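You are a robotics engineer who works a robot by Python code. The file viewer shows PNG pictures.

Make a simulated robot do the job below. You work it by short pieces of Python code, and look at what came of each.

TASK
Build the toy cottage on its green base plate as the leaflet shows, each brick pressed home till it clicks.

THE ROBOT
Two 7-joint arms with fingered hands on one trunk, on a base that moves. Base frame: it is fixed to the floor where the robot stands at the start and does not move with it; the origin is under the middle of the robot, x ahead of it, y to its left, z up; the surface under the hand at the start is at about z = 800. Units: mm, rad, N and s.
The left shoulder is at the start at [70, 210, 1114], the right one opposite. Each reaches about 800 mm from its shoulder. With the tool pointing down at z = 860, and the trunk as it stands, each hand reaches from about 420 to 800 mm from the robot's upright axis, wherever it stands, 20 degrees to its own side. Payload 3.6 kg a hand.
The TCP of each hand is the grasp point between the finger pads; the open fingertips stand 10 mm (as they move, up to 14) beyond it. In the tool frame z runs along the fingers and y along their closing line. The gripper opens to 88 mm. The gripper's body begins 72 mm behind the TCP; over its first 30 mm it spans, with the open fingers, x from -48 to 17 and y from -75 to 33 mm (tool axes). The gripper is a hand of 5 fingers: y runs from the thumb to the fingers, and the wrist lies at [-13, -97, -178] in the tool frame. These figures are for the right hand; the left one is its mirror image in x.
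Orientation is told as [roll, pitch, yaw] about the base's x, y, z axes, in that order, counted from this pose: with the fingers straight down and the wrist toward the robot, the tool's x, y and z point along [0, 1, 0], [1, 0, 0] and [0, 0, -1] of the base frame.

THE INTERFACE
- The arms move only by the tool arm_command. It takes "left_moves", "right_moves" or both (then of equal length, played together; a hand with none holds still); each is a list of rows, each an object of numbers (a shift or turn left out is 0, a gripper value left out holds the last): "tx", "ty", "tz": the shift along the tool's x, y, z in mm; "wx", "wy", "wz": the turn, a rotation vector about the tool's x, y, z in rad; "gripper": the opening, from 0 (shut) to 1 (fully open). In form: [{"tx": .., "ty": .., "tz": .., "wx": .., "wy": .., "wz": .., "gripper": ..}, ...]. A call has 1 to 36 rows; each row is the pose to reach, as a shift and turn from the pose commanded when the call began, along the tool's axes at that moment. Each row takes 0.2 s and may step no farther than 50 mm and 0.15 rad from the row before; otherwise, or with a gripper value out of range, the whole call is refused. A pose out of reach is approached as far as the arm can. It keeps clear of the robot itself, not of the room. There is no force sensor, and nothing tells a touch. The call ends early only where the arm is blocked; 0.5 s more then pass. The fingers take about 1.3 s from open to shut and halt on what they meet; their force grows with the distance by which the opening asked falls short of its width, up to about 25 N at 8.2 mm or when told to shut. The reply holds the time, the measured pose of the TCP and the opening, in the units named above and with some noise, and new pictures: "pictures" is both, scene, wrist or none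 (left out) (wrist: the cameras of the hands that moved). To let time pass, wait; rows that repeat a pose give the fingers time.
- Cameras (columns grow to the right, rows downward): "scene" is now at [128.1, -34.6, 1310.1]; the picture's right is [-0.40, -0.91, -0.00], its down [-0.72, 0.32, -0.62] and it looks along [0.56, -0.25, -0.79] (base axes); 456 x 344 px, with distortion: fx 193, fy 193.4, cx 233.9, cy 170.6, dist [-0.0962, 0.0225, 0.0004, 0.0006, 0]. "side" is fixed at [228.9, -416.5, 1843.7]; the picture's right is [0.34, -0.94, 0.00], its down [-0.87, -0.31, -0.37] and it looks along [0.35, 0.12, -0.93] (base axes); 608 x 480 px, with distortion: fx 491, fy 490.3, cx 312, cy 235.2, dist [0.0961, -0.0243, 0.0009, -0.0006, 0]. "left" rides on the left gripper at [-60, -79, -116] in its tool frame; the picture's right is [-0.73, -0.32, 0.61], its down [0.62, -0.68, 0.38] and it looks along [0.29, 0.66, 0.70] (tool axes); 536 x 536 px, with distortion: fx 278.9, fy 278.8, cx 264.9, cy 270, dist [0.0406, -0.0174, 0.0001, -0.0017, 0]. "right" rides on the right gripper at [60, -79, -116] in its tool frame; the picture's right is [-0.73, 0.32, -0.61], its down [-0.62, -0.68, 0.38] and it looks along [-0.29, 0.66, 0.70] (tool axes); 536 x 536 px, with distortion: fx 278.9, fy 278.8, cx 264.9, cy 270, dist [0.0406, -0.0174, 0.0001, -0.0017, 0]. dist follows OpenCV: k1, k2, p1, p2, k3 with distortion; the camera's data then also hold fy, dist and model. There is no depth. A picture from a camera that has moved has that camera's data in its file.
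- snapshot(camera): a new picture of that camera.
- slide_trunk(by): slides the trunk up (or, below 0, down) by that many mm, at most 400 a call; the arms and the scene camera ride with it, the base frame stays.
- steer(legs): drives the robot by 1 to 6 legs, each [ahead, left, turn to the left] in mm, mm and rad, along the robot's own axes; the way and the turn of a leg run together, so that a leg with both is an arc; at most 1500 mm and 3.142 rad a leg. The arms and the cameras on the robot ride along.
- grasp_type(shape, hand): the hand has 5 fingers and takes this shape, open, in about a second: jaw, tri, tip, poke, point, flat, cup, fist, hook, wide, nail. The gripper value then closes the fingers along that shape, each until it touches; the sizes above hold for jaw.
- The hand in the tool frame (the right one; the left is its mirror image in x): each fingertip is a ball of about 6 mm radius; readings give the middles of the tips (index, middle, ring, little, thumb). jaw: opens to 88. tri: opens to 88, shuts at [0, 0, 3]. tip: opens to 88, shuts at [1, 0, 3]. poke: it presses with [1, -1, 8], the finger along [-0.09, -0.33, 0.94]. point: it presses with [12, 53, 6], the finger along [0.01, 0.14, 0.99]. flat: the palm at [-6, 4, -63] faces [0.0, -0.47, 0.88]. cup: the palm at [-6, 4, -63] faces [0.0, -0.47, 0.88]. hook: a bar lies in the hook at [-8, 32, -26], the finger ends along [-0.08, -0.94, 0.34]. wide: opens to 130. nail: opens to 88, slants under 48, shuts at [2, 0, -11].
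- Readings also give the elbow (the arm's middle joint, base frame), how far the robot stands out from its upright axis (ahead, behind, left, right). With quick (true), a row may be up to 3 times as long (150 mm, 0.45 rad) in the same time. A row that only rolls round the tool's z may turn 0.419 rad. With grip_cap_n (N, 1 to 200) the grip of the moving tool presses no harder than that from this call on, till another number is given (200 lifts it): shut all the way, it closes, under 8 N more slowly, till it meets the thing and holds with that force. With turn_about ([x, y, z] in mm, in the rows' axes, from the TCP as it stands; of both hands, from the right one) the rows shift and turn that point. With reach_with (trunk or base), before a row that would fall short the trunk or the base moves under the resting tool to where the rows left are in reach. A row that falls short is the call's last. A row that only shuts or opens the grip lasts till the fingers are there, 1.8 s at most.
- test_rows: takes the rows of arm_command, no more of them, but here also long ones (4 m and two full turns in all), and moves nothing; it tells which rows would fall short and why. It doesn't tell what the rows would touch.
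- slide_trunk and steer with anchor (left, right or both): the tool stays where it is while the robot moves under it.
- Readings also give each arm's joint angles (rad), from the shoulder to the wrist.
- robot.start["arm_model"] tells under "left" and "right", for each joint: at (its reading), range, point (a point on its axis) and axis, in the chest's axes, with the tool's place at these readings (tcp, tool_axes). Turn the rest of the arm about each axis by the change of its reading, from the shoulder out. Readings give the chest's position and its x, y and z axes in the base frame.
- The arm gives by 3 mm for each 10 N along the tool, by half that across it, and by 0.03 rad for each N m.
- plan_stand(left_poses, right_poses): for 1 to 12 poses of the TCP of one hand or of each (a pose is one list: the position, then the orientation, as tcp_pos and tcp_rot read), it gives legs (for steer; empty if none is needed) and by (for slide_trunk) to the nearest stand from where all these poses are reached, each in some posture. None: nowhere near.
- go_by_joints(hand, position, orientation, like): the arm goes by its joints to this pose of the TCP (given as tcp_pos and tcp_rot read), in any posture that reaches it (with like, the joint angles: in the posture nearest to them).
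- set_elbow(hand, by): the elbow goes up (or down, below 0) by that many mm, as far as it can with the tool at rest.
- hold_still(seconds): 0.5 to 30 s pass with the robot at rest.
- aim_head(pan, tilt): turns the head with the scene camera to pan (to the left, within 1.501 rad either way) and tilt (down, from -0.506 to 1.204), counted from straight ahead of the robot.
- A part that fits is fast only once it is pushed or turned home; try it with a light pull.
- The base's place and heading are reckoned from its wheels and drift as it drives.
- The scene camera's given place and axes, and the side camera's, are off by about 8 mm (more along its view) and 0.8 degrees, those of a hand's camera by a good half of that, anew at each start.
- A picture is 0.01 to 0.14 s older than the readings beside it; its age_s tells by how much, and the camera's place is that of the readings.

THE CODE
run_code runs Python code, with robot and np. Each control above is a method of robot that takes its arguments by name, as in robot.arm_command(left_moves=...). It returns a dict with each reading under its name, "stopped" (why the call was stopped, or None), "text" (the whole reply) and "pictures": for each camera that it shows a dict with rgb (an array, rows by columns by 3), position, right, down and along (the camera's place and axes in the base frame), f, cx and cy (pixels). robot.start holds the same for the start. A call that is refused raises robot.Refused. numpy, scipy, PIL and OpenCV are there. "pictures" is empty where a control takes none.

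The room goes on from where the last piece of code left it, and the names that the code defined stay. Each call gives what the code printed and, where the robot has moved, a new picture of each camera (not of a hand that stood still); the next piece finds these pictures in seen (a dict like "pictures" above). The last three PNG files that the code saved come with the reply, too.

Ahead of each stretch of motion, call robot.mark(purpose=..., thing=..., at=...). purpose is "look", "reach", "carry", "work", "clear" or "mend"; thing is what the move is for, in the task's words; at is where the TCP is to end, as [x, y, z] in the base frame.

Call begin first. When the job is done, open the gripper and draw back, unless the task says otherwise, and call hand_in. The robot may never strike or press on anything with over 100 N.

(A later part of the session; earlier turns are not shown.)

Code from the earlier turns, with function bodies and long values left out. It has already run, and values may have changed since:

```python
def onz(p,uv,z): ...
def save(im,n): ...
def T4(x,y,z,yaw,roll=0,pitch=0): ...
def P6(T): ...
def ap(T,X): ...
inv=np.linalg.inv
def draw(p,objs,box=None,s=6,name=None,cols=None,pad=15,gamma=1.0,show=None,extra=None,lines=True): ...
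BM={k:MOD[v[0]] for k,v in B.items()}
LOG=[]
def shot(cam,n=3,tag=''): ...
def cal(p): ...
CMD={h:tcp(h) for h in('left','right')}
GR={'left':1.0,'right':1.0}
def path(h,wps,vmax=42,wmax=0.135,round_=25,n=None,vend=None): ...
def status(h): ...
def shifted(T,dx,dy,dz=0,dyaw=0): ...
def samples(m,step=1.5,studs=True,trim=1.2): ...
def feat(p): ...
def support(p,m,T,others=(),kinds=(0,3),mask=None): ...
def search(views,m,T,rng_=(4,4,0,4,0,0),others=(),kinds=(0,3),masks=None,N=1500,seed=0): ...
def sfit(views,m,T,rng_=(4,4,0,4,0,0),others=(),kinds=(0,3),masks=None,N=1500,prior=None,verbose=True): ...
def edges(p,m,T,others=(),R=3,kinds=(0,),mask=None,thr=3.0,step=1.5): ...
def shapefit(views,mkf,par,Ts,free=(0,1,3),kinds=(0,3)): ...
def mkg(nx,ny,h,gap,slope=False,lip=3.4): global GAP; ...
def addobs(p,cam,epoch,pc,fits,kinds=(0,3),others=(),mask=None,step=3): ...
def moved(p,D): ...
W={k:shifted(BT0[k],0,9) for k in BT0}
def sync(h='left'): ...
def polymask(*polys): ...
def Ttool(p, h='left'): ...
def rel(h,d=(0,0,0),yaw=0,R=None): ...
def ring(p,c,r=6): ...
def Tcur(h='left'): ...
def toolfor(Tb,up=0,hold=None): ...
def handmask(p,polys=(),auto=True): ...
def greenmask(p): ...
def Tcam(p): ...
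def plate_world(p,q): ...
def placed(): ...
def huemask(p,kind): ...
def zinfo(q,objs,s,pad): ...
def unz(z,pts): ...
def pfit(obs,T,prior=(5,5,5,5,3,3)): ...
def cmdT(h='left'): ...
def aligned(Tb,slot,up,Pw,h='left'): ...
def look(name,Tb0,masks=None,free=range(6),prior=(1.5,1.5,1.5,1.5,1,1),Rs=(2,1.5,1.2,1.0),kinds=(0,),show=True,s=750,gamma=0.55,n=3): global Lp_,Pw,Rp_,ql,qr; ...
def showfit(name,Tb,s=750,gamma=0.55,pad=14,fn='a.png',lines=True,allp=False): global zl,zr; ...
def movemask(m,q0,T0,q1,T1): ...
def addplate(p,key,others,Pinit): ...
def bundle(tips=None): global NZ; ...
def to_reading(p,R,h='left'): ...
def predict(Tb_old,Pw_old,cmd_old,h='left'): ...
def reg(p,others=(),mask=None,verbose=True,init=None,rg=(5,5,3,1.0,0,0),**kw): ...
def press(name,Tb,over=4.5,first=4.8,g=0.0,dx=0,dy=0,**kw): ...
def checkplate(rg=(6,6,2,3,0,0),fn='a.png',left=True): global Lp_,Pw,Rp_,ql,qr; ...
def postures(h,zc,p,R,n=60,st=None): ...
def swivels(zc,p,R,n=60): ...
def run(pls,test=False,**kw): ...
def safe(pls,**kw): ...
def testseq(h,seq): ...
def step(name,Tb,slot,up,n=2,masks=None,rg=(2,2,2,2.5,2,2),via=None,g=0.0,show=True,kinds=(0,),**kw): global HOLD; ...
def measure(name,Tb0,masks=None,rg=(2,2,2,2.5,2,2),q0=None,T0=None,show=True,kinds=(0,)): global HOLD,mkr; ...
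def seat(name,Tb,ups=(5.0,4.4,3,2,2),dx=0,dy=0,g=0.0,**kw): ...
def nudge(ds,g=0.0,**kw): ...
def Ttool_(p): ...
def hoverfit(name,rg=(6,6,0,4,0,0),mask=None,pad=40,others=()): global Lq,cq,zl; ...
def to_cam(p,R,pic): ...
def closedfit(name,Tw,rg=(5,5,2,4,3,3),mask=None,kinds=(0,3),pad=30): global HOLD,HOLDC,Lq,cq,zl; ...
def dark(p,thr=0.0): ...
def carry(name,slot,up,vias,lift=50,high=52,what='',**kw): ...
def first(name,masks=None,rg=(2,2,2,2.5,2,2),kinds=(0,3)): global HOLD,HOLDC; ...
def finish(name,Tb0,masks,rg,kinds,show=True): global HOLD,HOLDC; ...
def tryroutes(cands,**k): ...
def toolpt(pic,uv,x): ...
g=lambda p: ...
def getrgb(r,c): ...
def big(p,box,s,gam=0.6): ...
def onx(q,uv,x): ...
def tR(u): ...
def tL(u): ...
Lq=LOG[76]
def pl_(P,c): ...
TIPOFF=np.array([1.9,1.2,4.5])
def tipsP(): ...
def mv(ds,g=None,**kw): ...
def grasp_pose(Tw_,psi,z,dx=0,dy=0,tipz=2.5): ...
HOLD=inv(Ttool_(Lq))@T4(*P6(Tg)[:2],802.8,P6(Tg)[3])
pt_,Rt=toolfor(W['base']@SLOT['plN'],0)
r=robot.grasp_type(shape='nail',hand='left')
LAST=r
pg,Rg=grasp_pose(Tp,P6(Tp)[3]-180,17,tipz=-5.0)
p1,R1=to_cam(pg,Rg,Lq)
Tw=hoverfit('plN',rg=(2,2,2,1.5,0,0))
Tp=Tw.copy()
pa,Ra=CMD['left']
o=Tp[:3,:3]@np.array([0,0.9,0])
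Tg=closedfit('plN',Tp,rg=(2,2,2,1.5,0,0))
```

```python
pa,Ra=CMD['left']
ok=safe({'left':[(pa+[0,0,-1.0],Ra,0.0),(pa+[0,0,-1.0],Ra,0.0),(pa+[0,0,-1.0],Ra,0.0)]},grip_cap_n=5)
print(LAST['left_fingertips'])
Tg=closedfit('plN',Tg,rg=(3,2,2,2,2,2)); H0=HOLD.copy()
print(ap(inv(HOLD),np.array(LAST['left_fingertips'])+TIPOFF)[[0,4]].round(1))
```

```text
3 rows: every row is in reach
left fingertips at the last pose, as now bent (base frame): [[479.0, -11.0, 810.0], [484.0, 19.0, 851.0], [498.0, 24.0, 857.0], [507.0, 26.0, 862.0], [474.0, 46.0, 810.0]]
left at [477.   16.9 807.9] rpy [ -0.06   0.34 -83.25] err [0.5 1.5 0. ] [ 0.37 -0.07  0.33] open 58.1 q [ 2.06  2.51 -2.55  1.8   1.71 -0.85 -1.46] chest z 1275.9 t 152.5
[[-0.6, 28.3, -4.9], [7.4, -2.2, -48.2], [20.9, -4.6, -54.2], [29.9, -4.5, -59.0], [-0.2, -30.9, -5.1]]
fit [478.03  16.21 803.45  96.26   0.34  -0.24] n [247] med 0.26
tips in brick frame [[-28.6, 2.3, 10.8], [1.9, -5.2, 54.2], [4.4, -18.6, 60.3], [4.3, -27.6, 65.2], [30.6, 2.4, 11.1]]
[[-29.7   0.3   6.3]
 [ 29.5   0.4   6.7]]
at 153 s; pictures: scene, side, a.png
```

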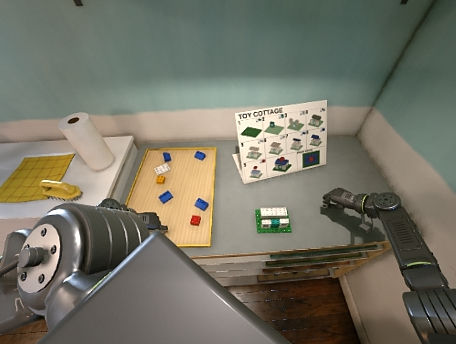

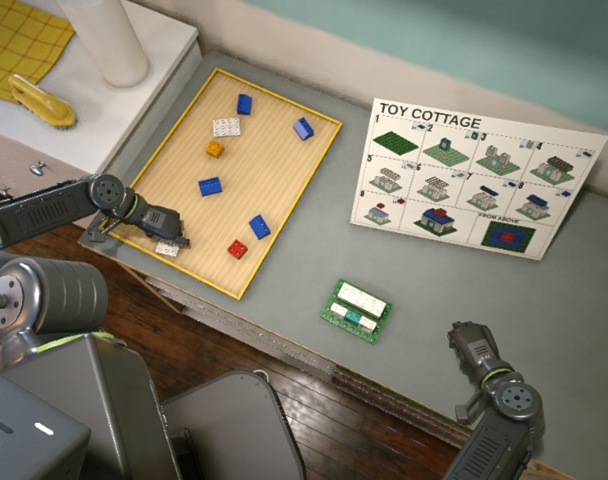

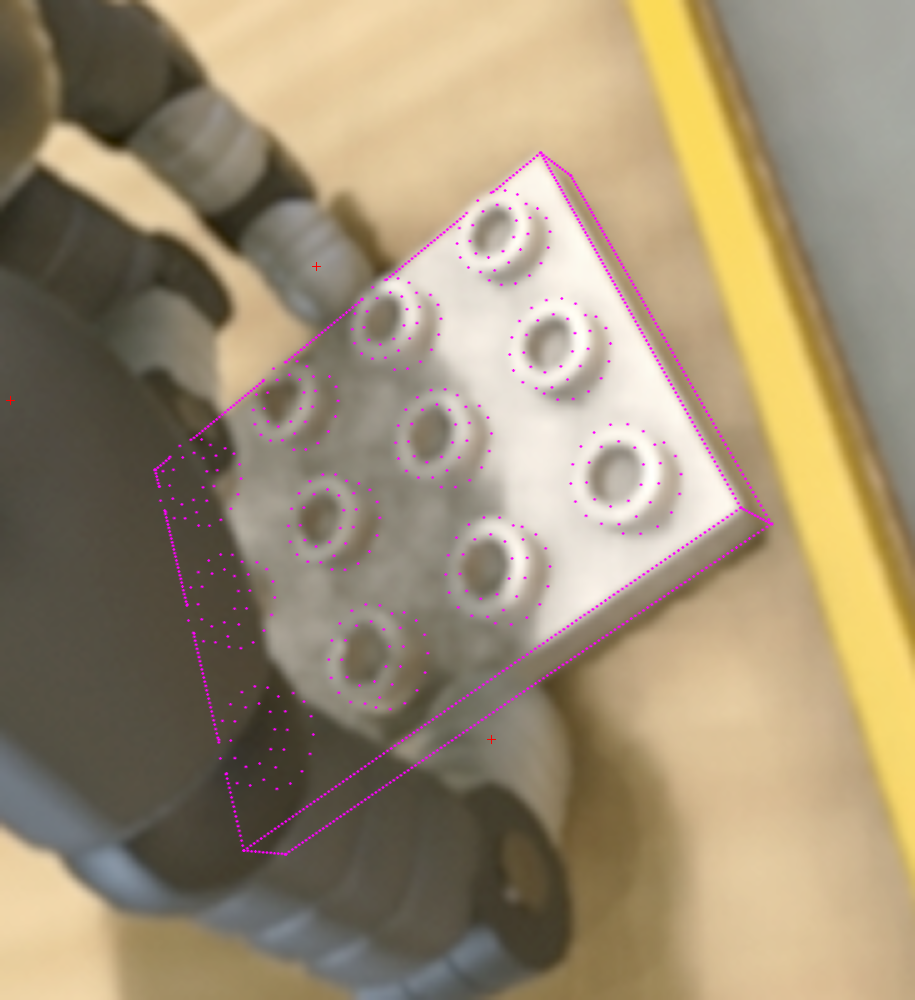

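```python
robot.mark(purpose='carry',thing='first white 3x4 roof plate',at=[float(v) for v in pt_])
pa,Ra=CMD['left']
ok=safe({'left':[(pa+[0,0,8],Ra,0.0),(pa+[0,0,16],Ra,0.0)]})
print(LAST['left_fingertips'])
Tg=closedfit('plN',Tcur()@H0,rg=(3,2,3,2.5,6,6)); print(P6(inv(H0)@HOLD).round(2))
print(ap(inv(HOLD),np.array(LAST['left_fingertips'])+TIPOFF)[[0,4]].round(1))
```

```text
2 rows: every row is in reach
left fingertips at the last pose, as now bent (base frame): [[480.0, -13.0, 827.0], [484.0, 18.0, 870.0], [498.0, 22.0, 876.0], [507.0, 23.0, 881.0], [474.0, 46.0, 827.0]]
left at [477.5  14.8 822. ] rpy [  0.     0.34 -83.31] err [ 1.  -0.6 -1.9] [ 0.38 -0.13  0.27] open 45.0 q [ 1.99  2.48 -2.54  1.84  1.75 -0.81 -1.45] chest z 1276.0 t 153.5
[[-0.3, 27.7, -9.8], [6.9, -3.0, -39.4], [20.4, -6.2, -45.6], [30.7, -7.0, -52.3], [0.4, -30.6, -11.5]]
fit [479.28  18.03 813.26  95.86 -10.84   5.  ] n [215] med 0.46
tips in brick frame [[-30.9, -0.8, 17.3], [-3.0, -13.4, 47.8], [-0.1, -27.9, 51.6], [0.2, -39.3, 56.3], [27.0, -1.9, 24.3]]
[  1.26  -0.86  -4.16  -0.46 -11.23   5.14]
[[-31.7  -1.8  12.5]
 [ 26.2  -2.9  19.5]]
at 155 s; pictures: scene, left, side, a.png
```

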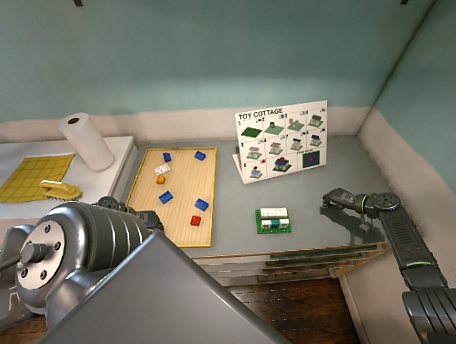

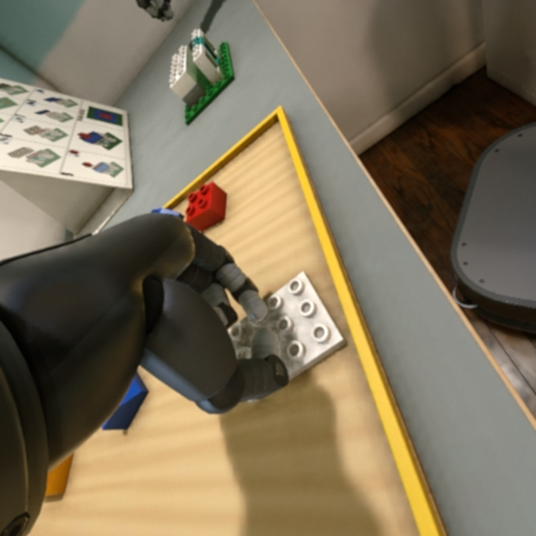

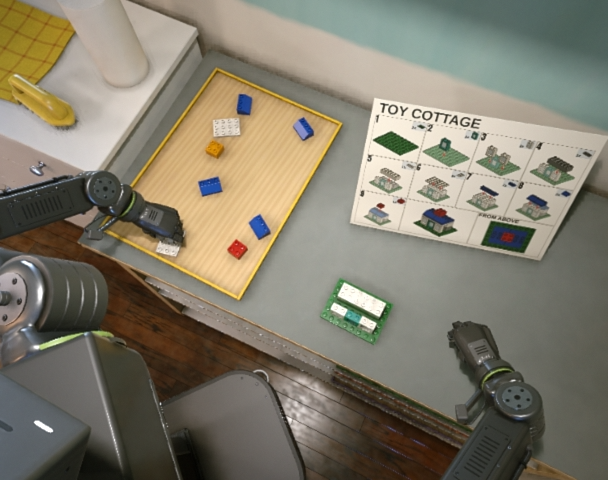

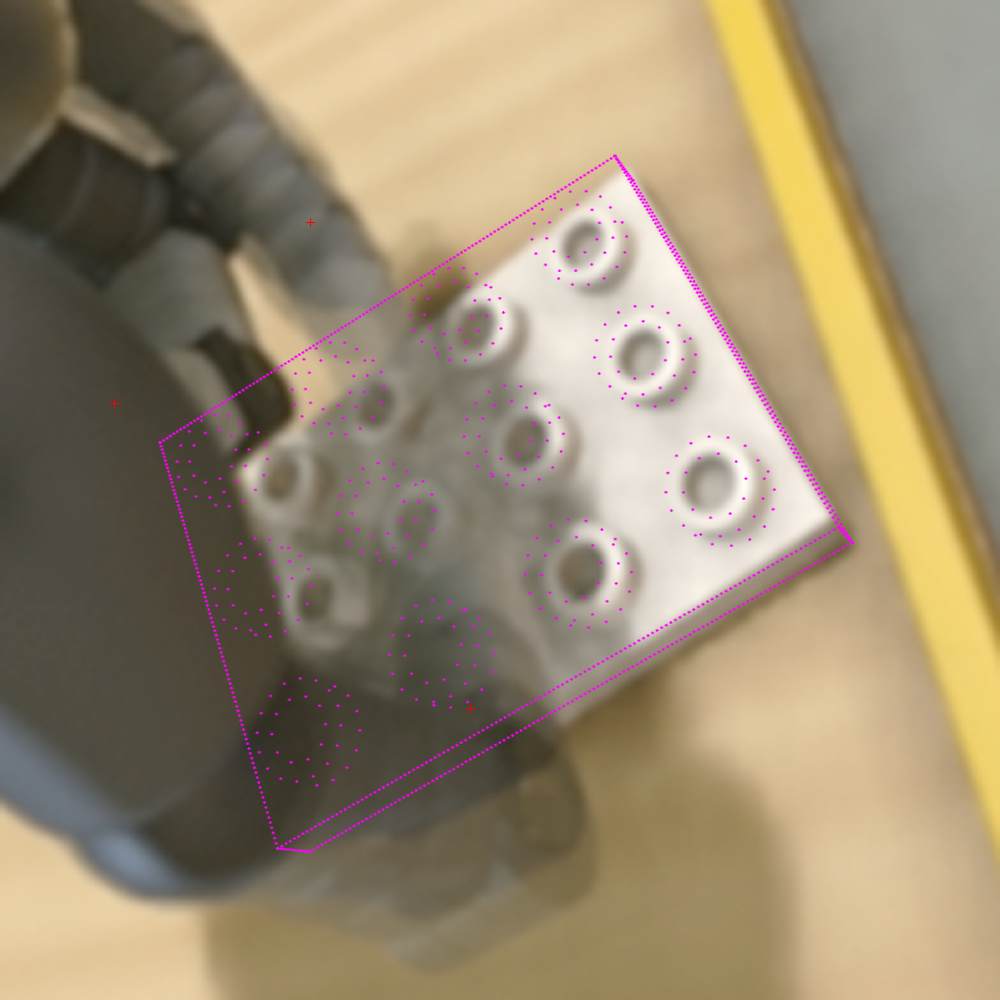

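```python
robot.mark(purpose='mend',thing='first white 3x4 roof plate',at=[479,17,812])
pa,Ra=CMD['left']
ok=safe({'left':[(pa+[0,0,9],Ra,30/88)]})
r=robot.grasp_type(shape='tip',hand='left'); LAST=r; GR['left']=1.0
W['plN']=T4(478.5,16,802.8,96.2)
Tw=hoverfit('plN',rg=(7,7,2,6,0,0)); print(LAST['left_fingertips'])
print(ap(inv(Tw)@Ttool_(Lq),np.array(LAST['left_fingertips'])+TIPOFF)[[0,4]].round(1))
```

```text
1 rows: every row is in reach
left fingertips at the last pose, as now bent (base frame): [[475.0, 10.0, 841.0], [484.0, 19.0, 870.0], [498.0, 23.0, 877.0], [508.0, 26.0, 883.0], [474.0, 28.0, 842.0]]
left at [477.4  16.1 832.1] rpy [ -0.11   0.34 -83.31] err [ 0.9  0.7 -0.8] [ 0.36 -0.01  0.27] open 29.7 q [ 1.94  2.46 -2.52  1.87  1.78 -0.79 -1.44] chest z 1275.9 t 155.9
fit [478.53  15.1  801.57  96.4    0.     0.  ] n [282] med 0.32
expected [478.5  16.  802.8  96.2   0.    0. ]
[[-0.3, 47.6, 2.1], [6.9, -3.0, -39.4], [20.4, -6.2, -45.6], [30.7, -7.0, -52.3], [-1.5, -49.0, 2.0]]
[[-48.3   0.5  22.2]
 [ 48.2   2.3  22.9]]
at 157 s; pictures: scene, left, side, a.png
```

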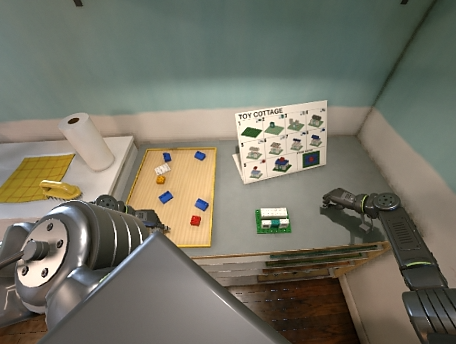

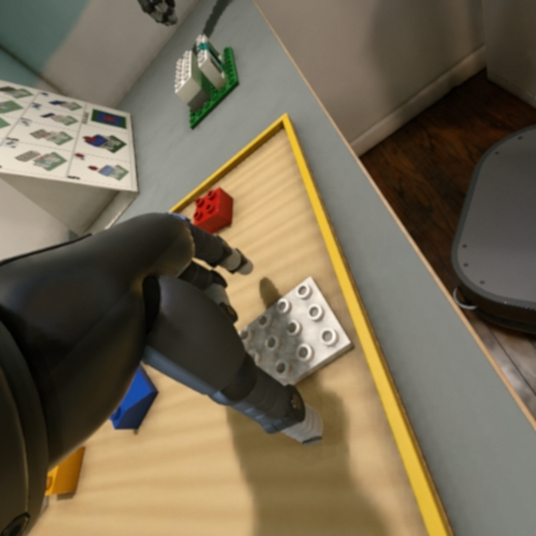

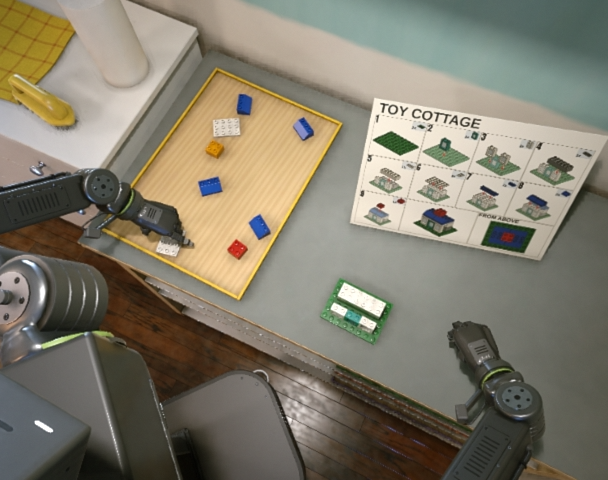

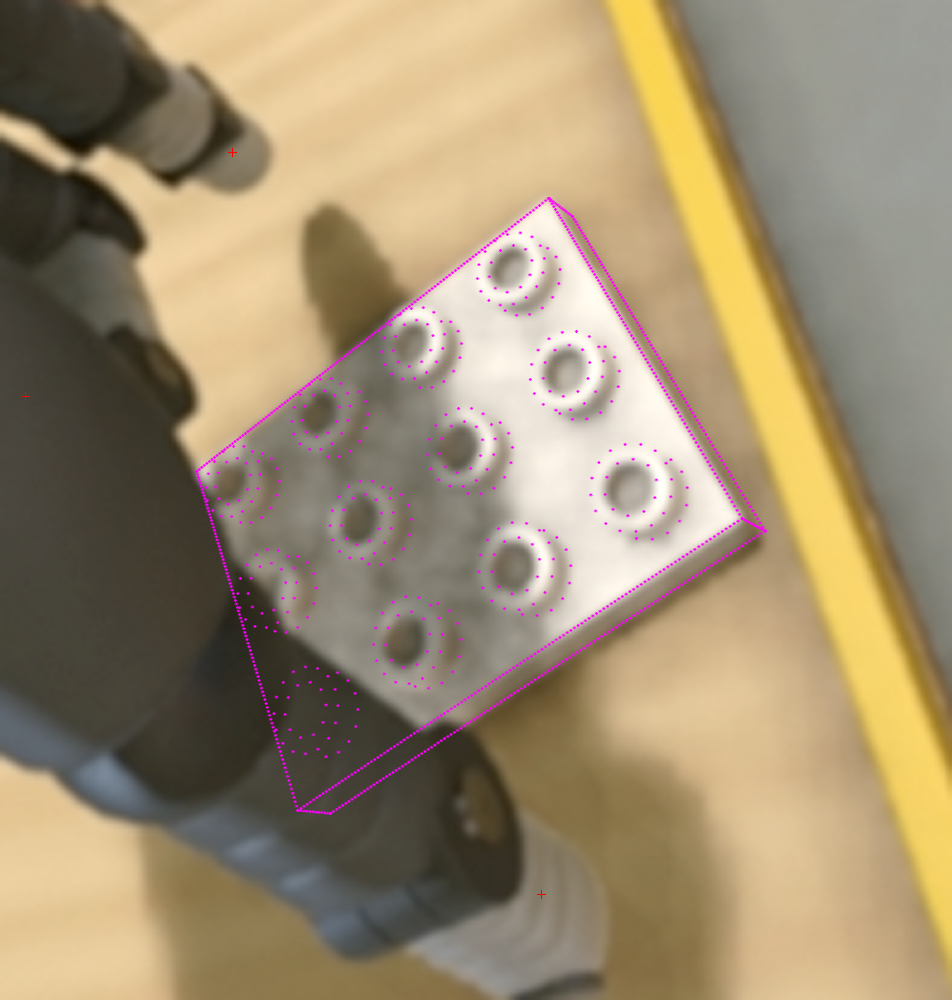

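```python
Tp=Tw.copy(); pa,Ra=CMD['left']; o=Tp[:3,:3]@np.array([0,-1.2,0])
pl=[(pa+o+[0,0,-6],Ra,72/88),(pa+o+[0,0,-12],Ra,58/88),(pa+o+[0,0,-15.5],Ra,54/88),(pa+o+[0,0,-16],Ra,53/88),(pa+o+[0,0,-16],Ra,0.0),(pa+o+[0,0,-20],Ra,0.0),(pa+o+[0,0,-23],Ra,0.0),(pa+o+[0,0,-23],Ra,0.0)]
ok=safe({'left':pl},grip_cap_n=3)
print(LAST['left_fingertips'])
Tg=closedfit('plN',Tp,rg=(3,2,2,2,2,2)); H0=HOLD.copy()
print(ap(inv(HOLD),np.array(LAST['left_fingertips'])+TIPOFF)[[0,4]].round(1))
```

```text
8 rows: every row is in reach
left fingertips at the last pose, as now bent (base frame): [[484.0, -34.0, 806.0], [485.0, 19.0, 847.0], [499.0, 24.0, 854.0], [509.0, 26.0, 860.0], [473.0, 65.0, 807.0]]
left at [479.7  14.  816.6] rpy [  0.06   0.   -83.25] err [ 2.  -1.5  6.7] [ 0.04 -0.22  0.33] open 43.5 q [ 2.04  2.5  -2.55  1.81  1.73 -0.84 -1.47] chest z 1277.6 t 159.8
[[0.8, 25.8, 2.4], [6.6, -3.1, -44.1], [20.5, -5.5, -50.8], [30.7, -5.6, -56.5], [1.2, -30.4, 2.9]]
fit [479.2   13.69 803.13  96.04   0.53  -0.02] n [241] med 0.27
tips in brick frame [[-26.2, 0.6, 10.8], [2.7, -4.4, 57.4], [5.2, -18.2, 64.2], [5.4, -28.3, 70.0], [30.0, 0.8, 10.3]]
[[-27.4  -1.4   6.3]
 [ 28.8  -1.2   5.8]]
at 160 s; pictures: scene, left, side, a.png
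```

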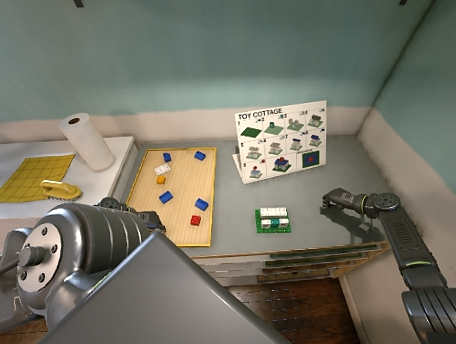

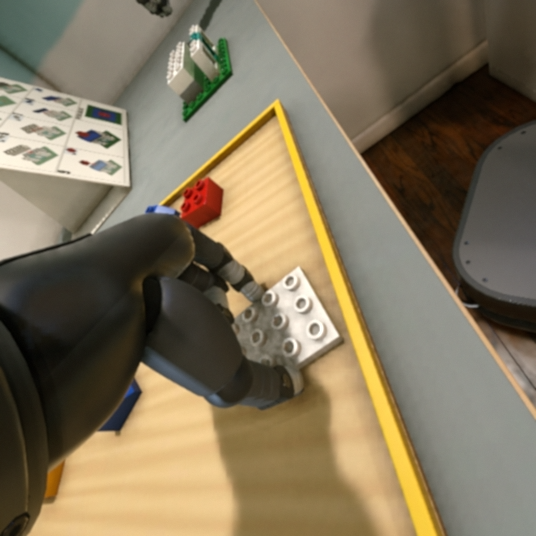

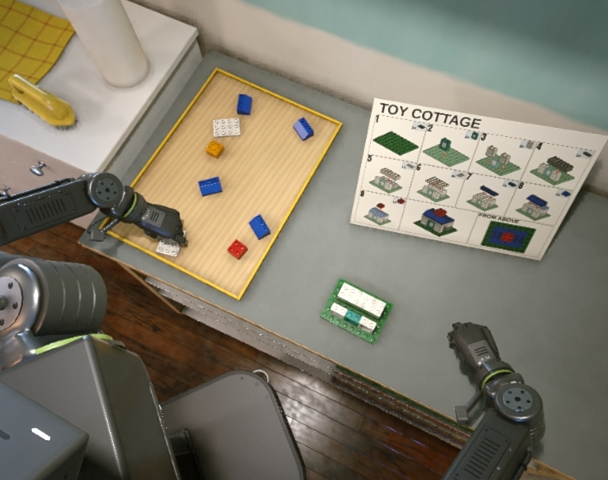

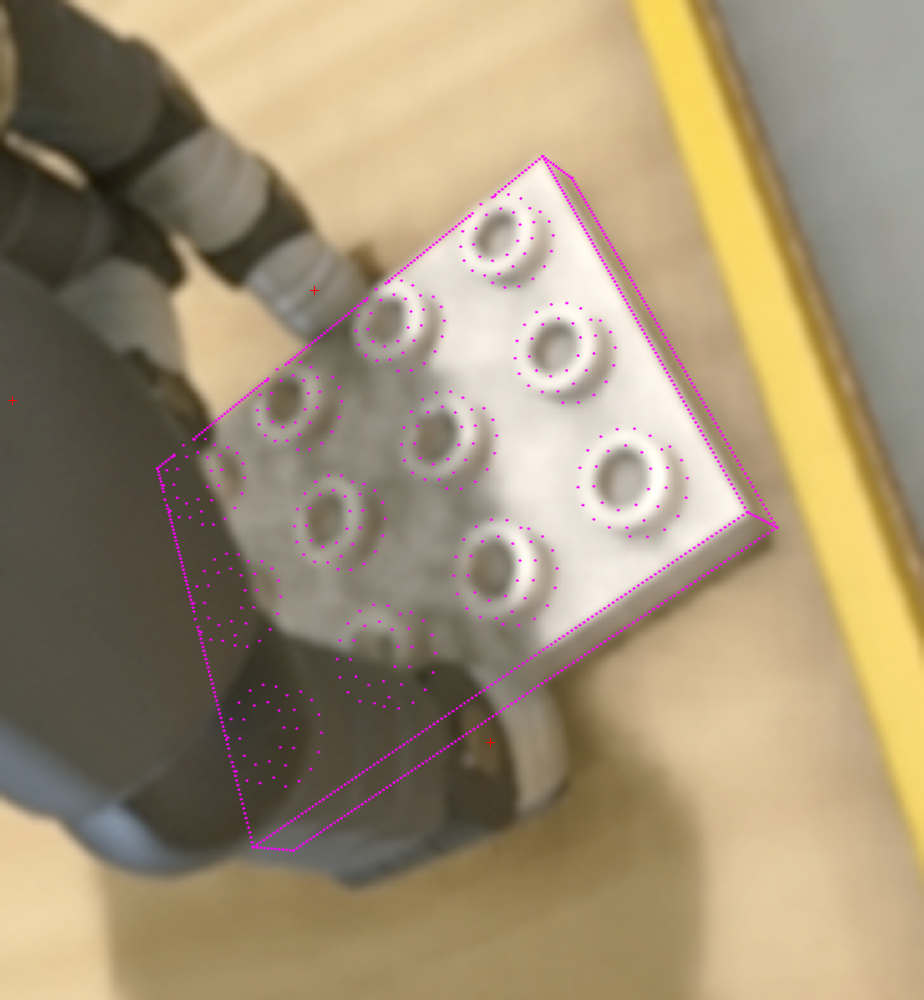

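```python
idx=[i for i,p in enumerate(LOG) if p['cam']=='left' and 'plN' in p['tag']]; print(idx)
def yellow_edges(p,rows_):
    im=p['rgb'].astype(float); s=(im[...,0]+im[...,1])/2-im[...,2]; out=[]
    for v in rows_:
        r=s[v]; m=(r>115)&(im[v,:,0]>190); xs=np.where(m)[0]; xs=xs[xs>280]
        if len(xs): out.append((xs.min()-.5,xs.max()+.5,v))
    return np.array(out)
for i in (idx[0],idx[-2],idx[-1]):
    p=LOG[i]; e=yellow_edges(p,[250,300,350,400,450]); q=cal(p); print(i,q['position'].round(1))
    for z in (808,812,816):
        a=onz(q,e[:,[0,2]],z); b=onz(q,e[:,[1,2]],z)
        fa=np.polyfit(a[:,1],a[:,0],1); fb=np.polyfit(b[:,1],b[:,0],1)
        print('  z',z,'inner x at y=15',np.polyval(fa,15).round(1),'outer',np.polyval(fb,15).round(1),'dir',np.degrees(np.arctan(fa[0])).round(1))
p=LOG[76]; 
save(big(LOG[idx[0]],(230,80,400,260),5.5,1.0),'a.png')
```

```text
[113, 114, 115, 116, 117, 118, 119, 120, 121, 122, 123]
113 [403.9  90.7 954.5]
  z 808 inner x at y=15 438.4 outer 432.8 dir 6.7
  z 812 inner x at y=15 437.2 outer 431.7 dir 6.7
  z 816 inner x at y=15 436.1 outer 430.7 dir 6.7
122 [407.   84.8 946.9]
  z 808 inner x at y=15 437.0 outer 431.4 dir 6.6
  z 812 inner x at y=15 435.9 outer 430.5 dir 6.6
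  z 816 inner x at y=15 434.8 outer 429.5 dir 6.6
123 [408.3  83.3 932. ]
  z 808 inner x at y=15 438.2 outer 432.7 dir 6.9
  z 812 inner x at y=15 437.0 outer 431.6 dir 6.9
  z 816 inner x at y=15 435.8 outer 430.6 dir 6.9
at 160 s; pictures: a.png
```

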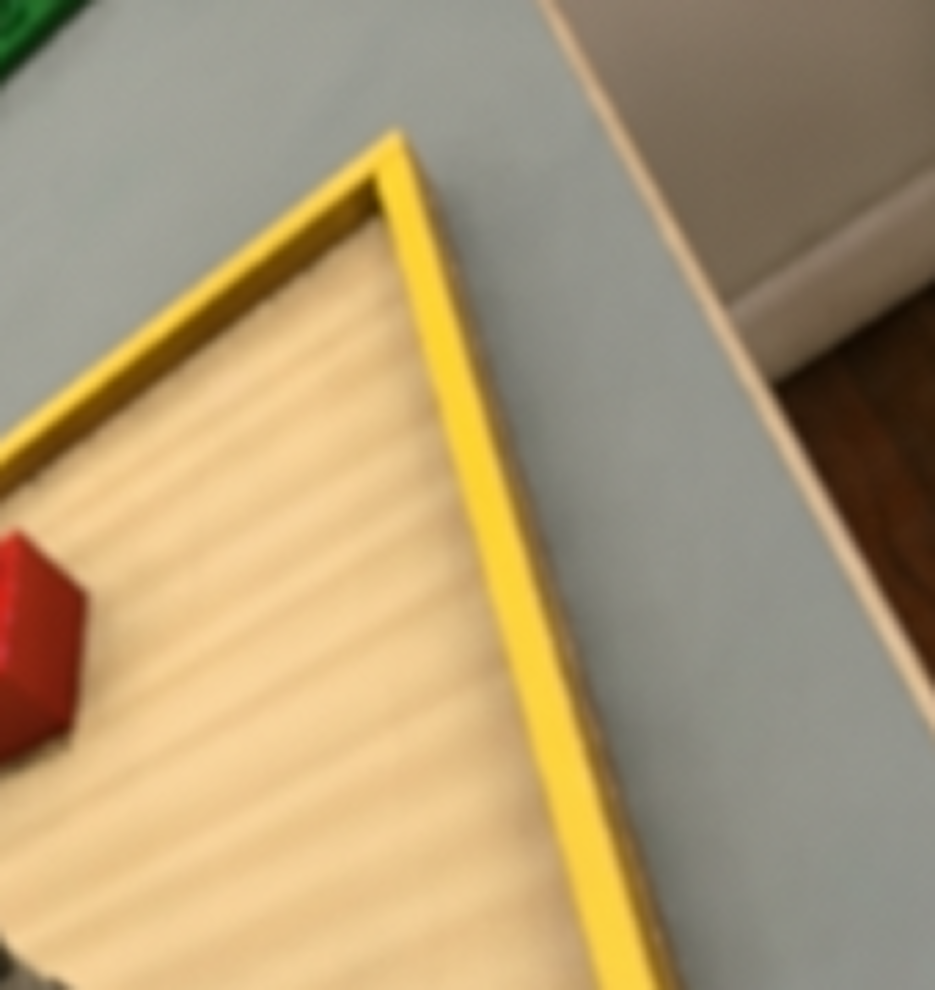

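```python
q=cal(LOG[idx[0]])
top=np.array([[375,177],[190,320],[5,458]])/5.5+[230,80]-.5; bot=np.array([[385,217],[190,357],[5,495]])/5.5+[230,80]-.5
b=onz(q,bot,802.8); fb=np.polyfit(b[:,0],b[:,1],1)
for z in (808,810,812,814,816):
    a=onz(q,top,z); print(z,(a[:,1]-np.polyval(fb,a[:,0])).round(1))
print(P6(Tg).round(1), ap(Tg,[[24,32,0],[-24,32,0]]).round(1))
```

```text
808 [-2.8 -1.8 -1.8]
810 [0.8 1.8 1.8]
812 [4.4 5.4 5.4]
814 [8. 9. 9.]
816 [11.6 12.6 12.6]
[479.2  13.7 803.1  96.    0.5  -0. ] [[444.9  34.2 803.4]
 [449.9 -13.5 803.4]]
at 160 s; pictures: none, as the robot has not moved
```

```python
robot.mark(purpose='carry',thing='first white 3x4 roof plate',at=[457,11,826])
pa,Ra=CMD['left']; ey=Tg[:3,1].copy(); ey[2]=0
pl=[(pa+[0,0,5],Ra,0.0),(pa+[0,0,15],Ra,0.0),(pa+[0,0,21]+ey*9,Ra,0.0),(pa+[0,0,20]+ey*22,Ra,0.0)]
ok=safe({'left':pl},grip_cap_n=1.5)
print(LAST['left_fingertips'])
Lq=shot('left',1,tag='plN lifted'); cq=cal(Lq); save(big(Lq,(170,200,400,430),4.5,0.8),'b.png')
T1=sfit([cq],BM['plN'],Tcur()@H0,(3,3,3,3,8,6),N=4000); print(P6(inv(H0)@inv(Ttool_(Lq))@T1).round(2))
draw(cq,[(BM['plN'],T1)],s=1000,name='a.png',gamma=0.7,pad=30);
```

```text
4 rows: every row is in reach
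left fingertips at the last pose, as now bent (base frame): [[461.0, -13.0, 825.0], [463.0, 17.0, 872.0], [477.0, 20.0, 879.0], [487.0, 22.0, 884.0], [454.0, 43.0, 825.0]]
left at [456.   12.6 828.4] rpy [  0.06   0.23 -83.37] err [ 0.2 -0.6 -1.5] [ 0.27 -0.2   0.21] open 29.5 q [ 1.86  2.44 -2.55  1.92  1.81 -0.69 -1.46] chest z 1275.0 t 161.2
[[-0.7, 20.0, 2.7], [7.6, -2.5, -40.1], [20.8, -6.4, -46.9], [30.5, -7.4, -51.9], [0.7, -22.1, 3.0]]
fit [455.66   9.19 813.    96.03  12.37  -5.11] n [205] med 0.45
[-3.58  2.92 -1.88 -0.02 11.6  -4.85]
at 162 s; pictures: scene, left, side, b.png, a.png
```

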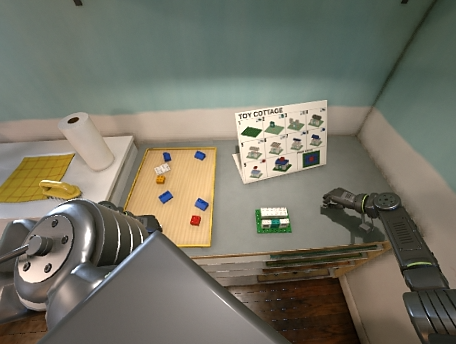

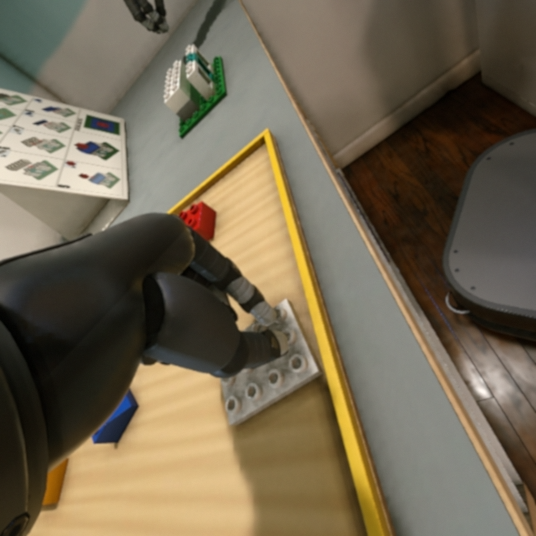

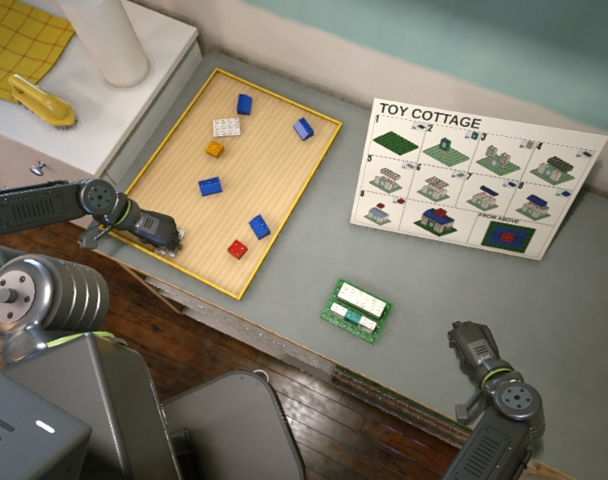

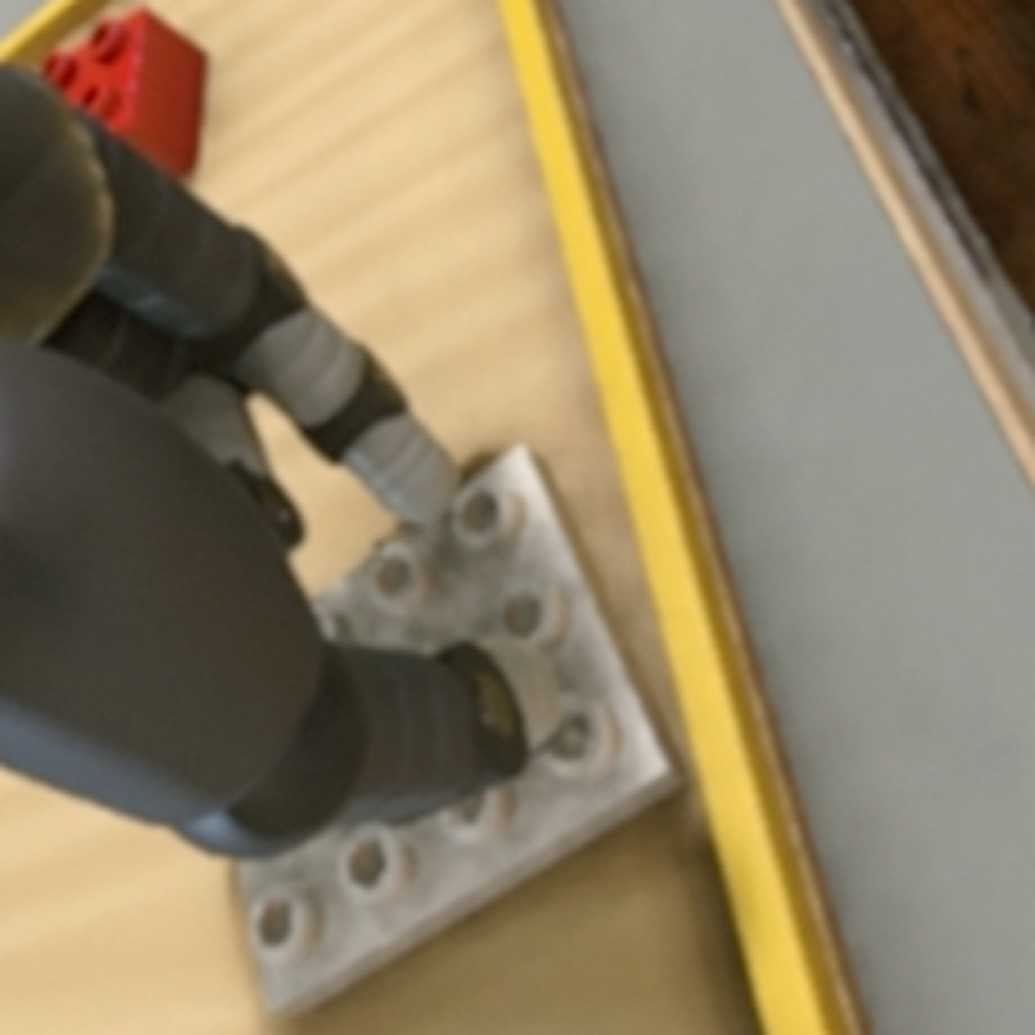

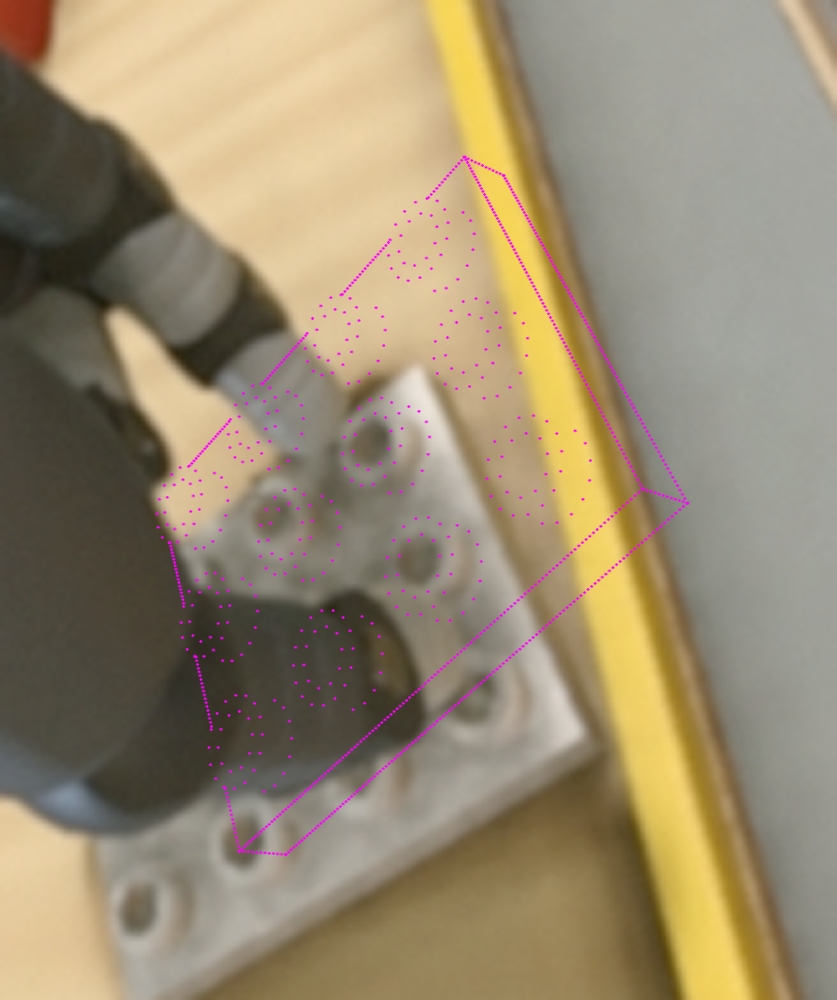

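```python
robot.mark(purpose='mend',thing='first white 3x4 roof plate',at=[477,13,803])
pa,Ra=CMD['left']
ok=safe({'left':[(pa-ey*12+[0,0,4],Ra,30/88),(pa-ey*20+[0,0,4],Ra,45/88)]})
r=robot.grasp_type(shape='nail',hand='left'); LAST=r; GR['left']=1.0
pa,Ra=CMD['left']
ok=safe({'left':[(pa+[0,0,-3],Ra,49/88),(pa+[0,0,-5],Ra,49/88),(pa+[0,0,-5],Ra,49/88),(pa+[0,0,-5],Ra,49/88)]},grip_cap_n=10)
print(LAST['left_fingertips'])
W['plN']=T4(477,13.5,802.8,96)
Tw=hoverfit('plN',rg=(7,7,2,6,0,0))
print(ap(inv(Tw)@Ttool_(Lq),np.array(LAST['left_fingertips'])+TIPOFF)[[0,4]].round(1))
Lq1=shot('left',1,tag='nail check'); save(big(Lq1,(150,210,370,440),4.5,0.6),'b.png')
```

```text
2 rows: every row is in reach
left fingertips at the last pose, as now bent (base frame): [[477.0, 6.0, 828.0], [483.0, 19.0, 871.0], [497.0, 23.0, 879.0], [507.0, 25.0, 884.0], [476.0, 24.0, 829.0]]
left at [476.3  15.4 832.6] rpy [ -0.06   0.23 -83.37] err [ 0.6  0.1 -1.3] [ 0.25 -0.08  0.21] open 38.8 q [ 1.85  2.37 -2.54  1.88  1.89 -0.68 -1.48] chest z 1275.8 t 163.1
4 rows: every row is in reach
left fingertips at the last pose, as now bent (base frame): [[482.0, -33.0, 825.0], [483.0, 19.0, 866.0], [497.0, 23.0, 874.0], [507.0, 26.0, 879.0], [471.0, 65.0, 826.0]]
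left at [476.8  16.  827.2] rpy [ -0.06   0.23 -83.37] err [ 1.1  0.7 -1.7] [ 0.25 -0.08  0.21] open 50.1 q [ 1.87  2.37 -2.56  1.86  1.89 -0.68 -1.49] chest z 1275.8 t 166.1
[[-0.9, 27.3, -9.2], [7.3, -2.8, -40.9], [21.2, -5.4, -48.2], [29.0, -7.8, -52.8], [-0.5, -27.2, -9.8]]
fit [478.64  18.17 801.89  94.71   0.     0.  ] n [293] med 0.28
expected [477.   13.5 802.8  96.    0.    0. ]
[[-31.4   0.3  29. ]
 [ 23.    1.8  29.9]]
at 166 s; pictures: scene, left, side, a.png, b.png
```

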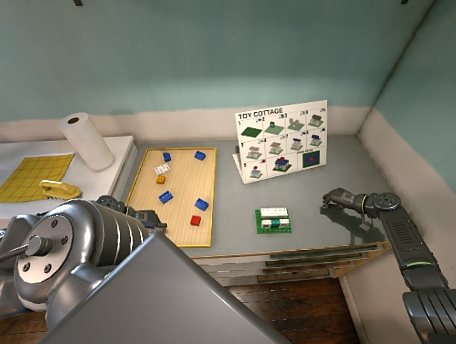

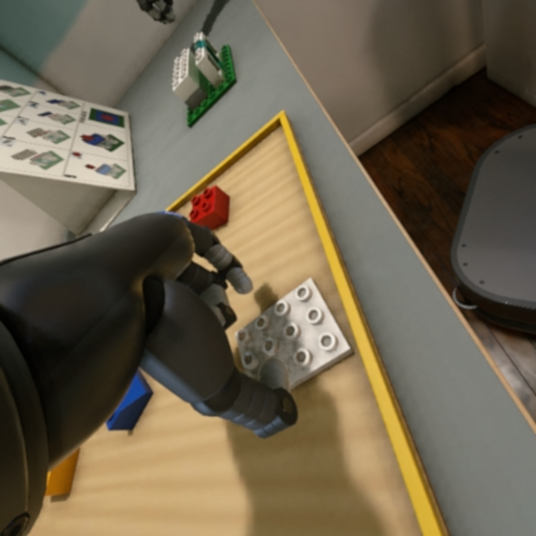

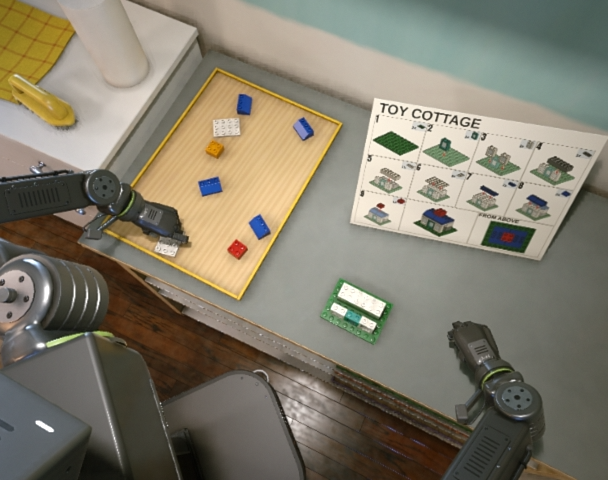

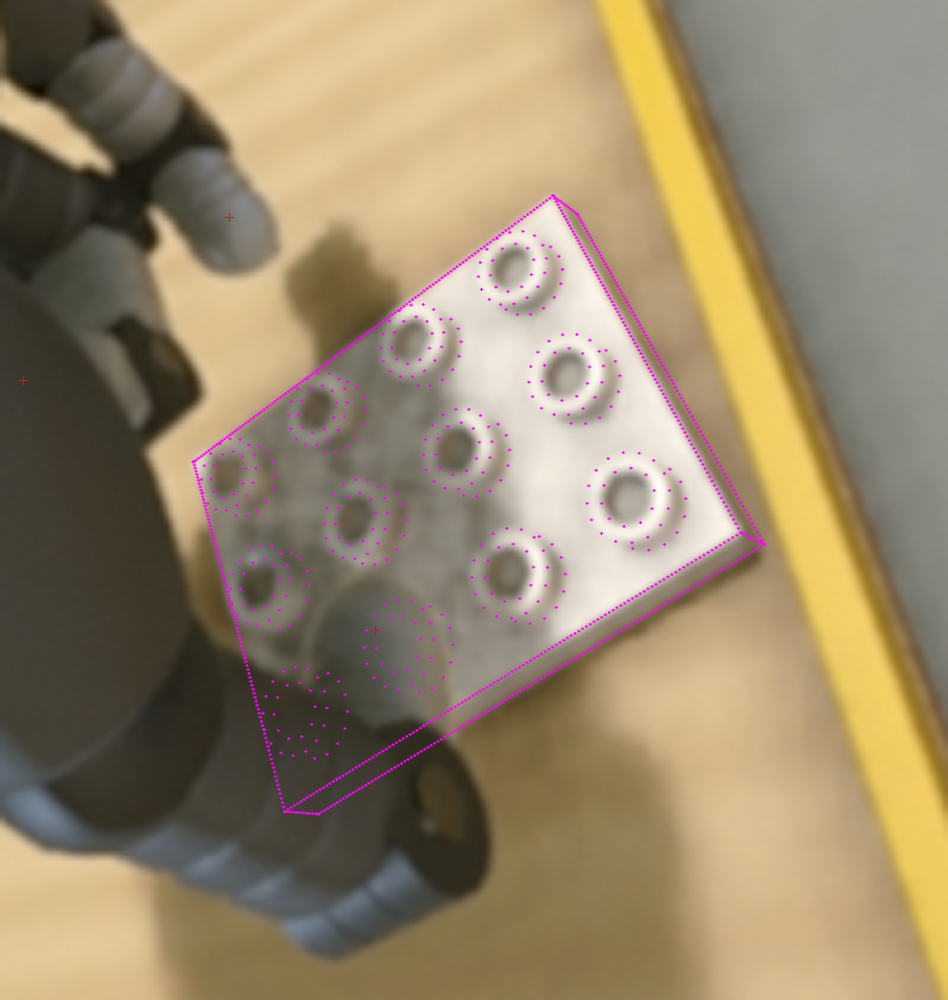

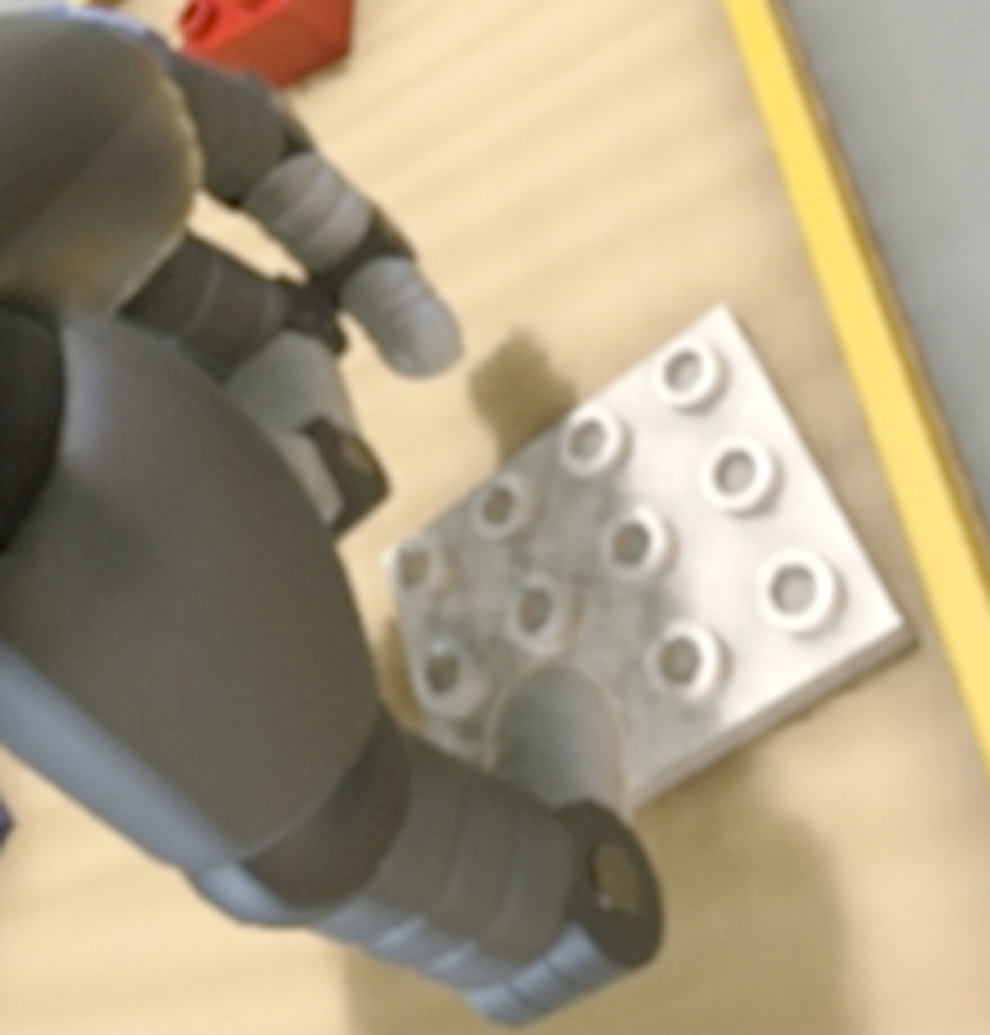

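```python
Tp=Tw.copy()
pg,Rg=grasp_pose(Tp,P6(Tp)[3]-180,18.5,tipz=-10.3); p1,R1=to_cam(pg,Rg,Lq); print(p1.round(1))
ok=safe({'left':path('left',[(p1,R1,46/88)],n=2)+[(p1,R1,46/88)]*2})
print(LAST['left_fingertips'])
W['plN']=Tp
Tw=hoverfit('plN',rg=(2,2,2,1.5,0,0))
print(ap(inv(Tw)@Ttool_(Lq),np.array(LAST['left_fingertips'])+TIPOFF).round(1))
save(big(Lq,(180,240,340,440),5.5,0.6),'b.png')
```

```text
[475.7  19.5 817.2]
4 rows: every row is in reach
left fingertips at the last pose, as now bent (base frame): [[478.0, -8.0, 825.0], [484.0, 23.0, 857.0], [497.0, 27.0, 864.0], [506.0, 29.0, 869.0], [475.0, 47.0, 825.0]]
left at [477.1  20.3 814.6] rpy [ -0.34   0.11 -85.2 ] err [ 1.4  0.8 -2.6] [0.42 0.21 0.33] open 45.7 q [ 2.    2.46 -2.56  1.8   1.79 -0.82 -1.52] chest z 1276.3 t 167.3
[[0.2, 29.0, -10.9], [7.3, -3.0, -40.3], [20.6, -6.2, -47.1], [30.7, -7.6, -51.5], [-0.5, -28.9, -10.9]]
fit [478.44  18.02 803.02  94.48   0.     0.  ] n [274] med 0.3
expected [478.6  18.2 801.9  94.7   0.    0. ]
[[-28.2   0.   18.5]
 [  3.7  -7.   47.9]
 [  7.  -20.4  54.7]
 [  8.4 -30.5  59. ]
 [ 29.7   1.   18.6]]
at 167 s; pictures: scene, left, side, a.png, b.png
```

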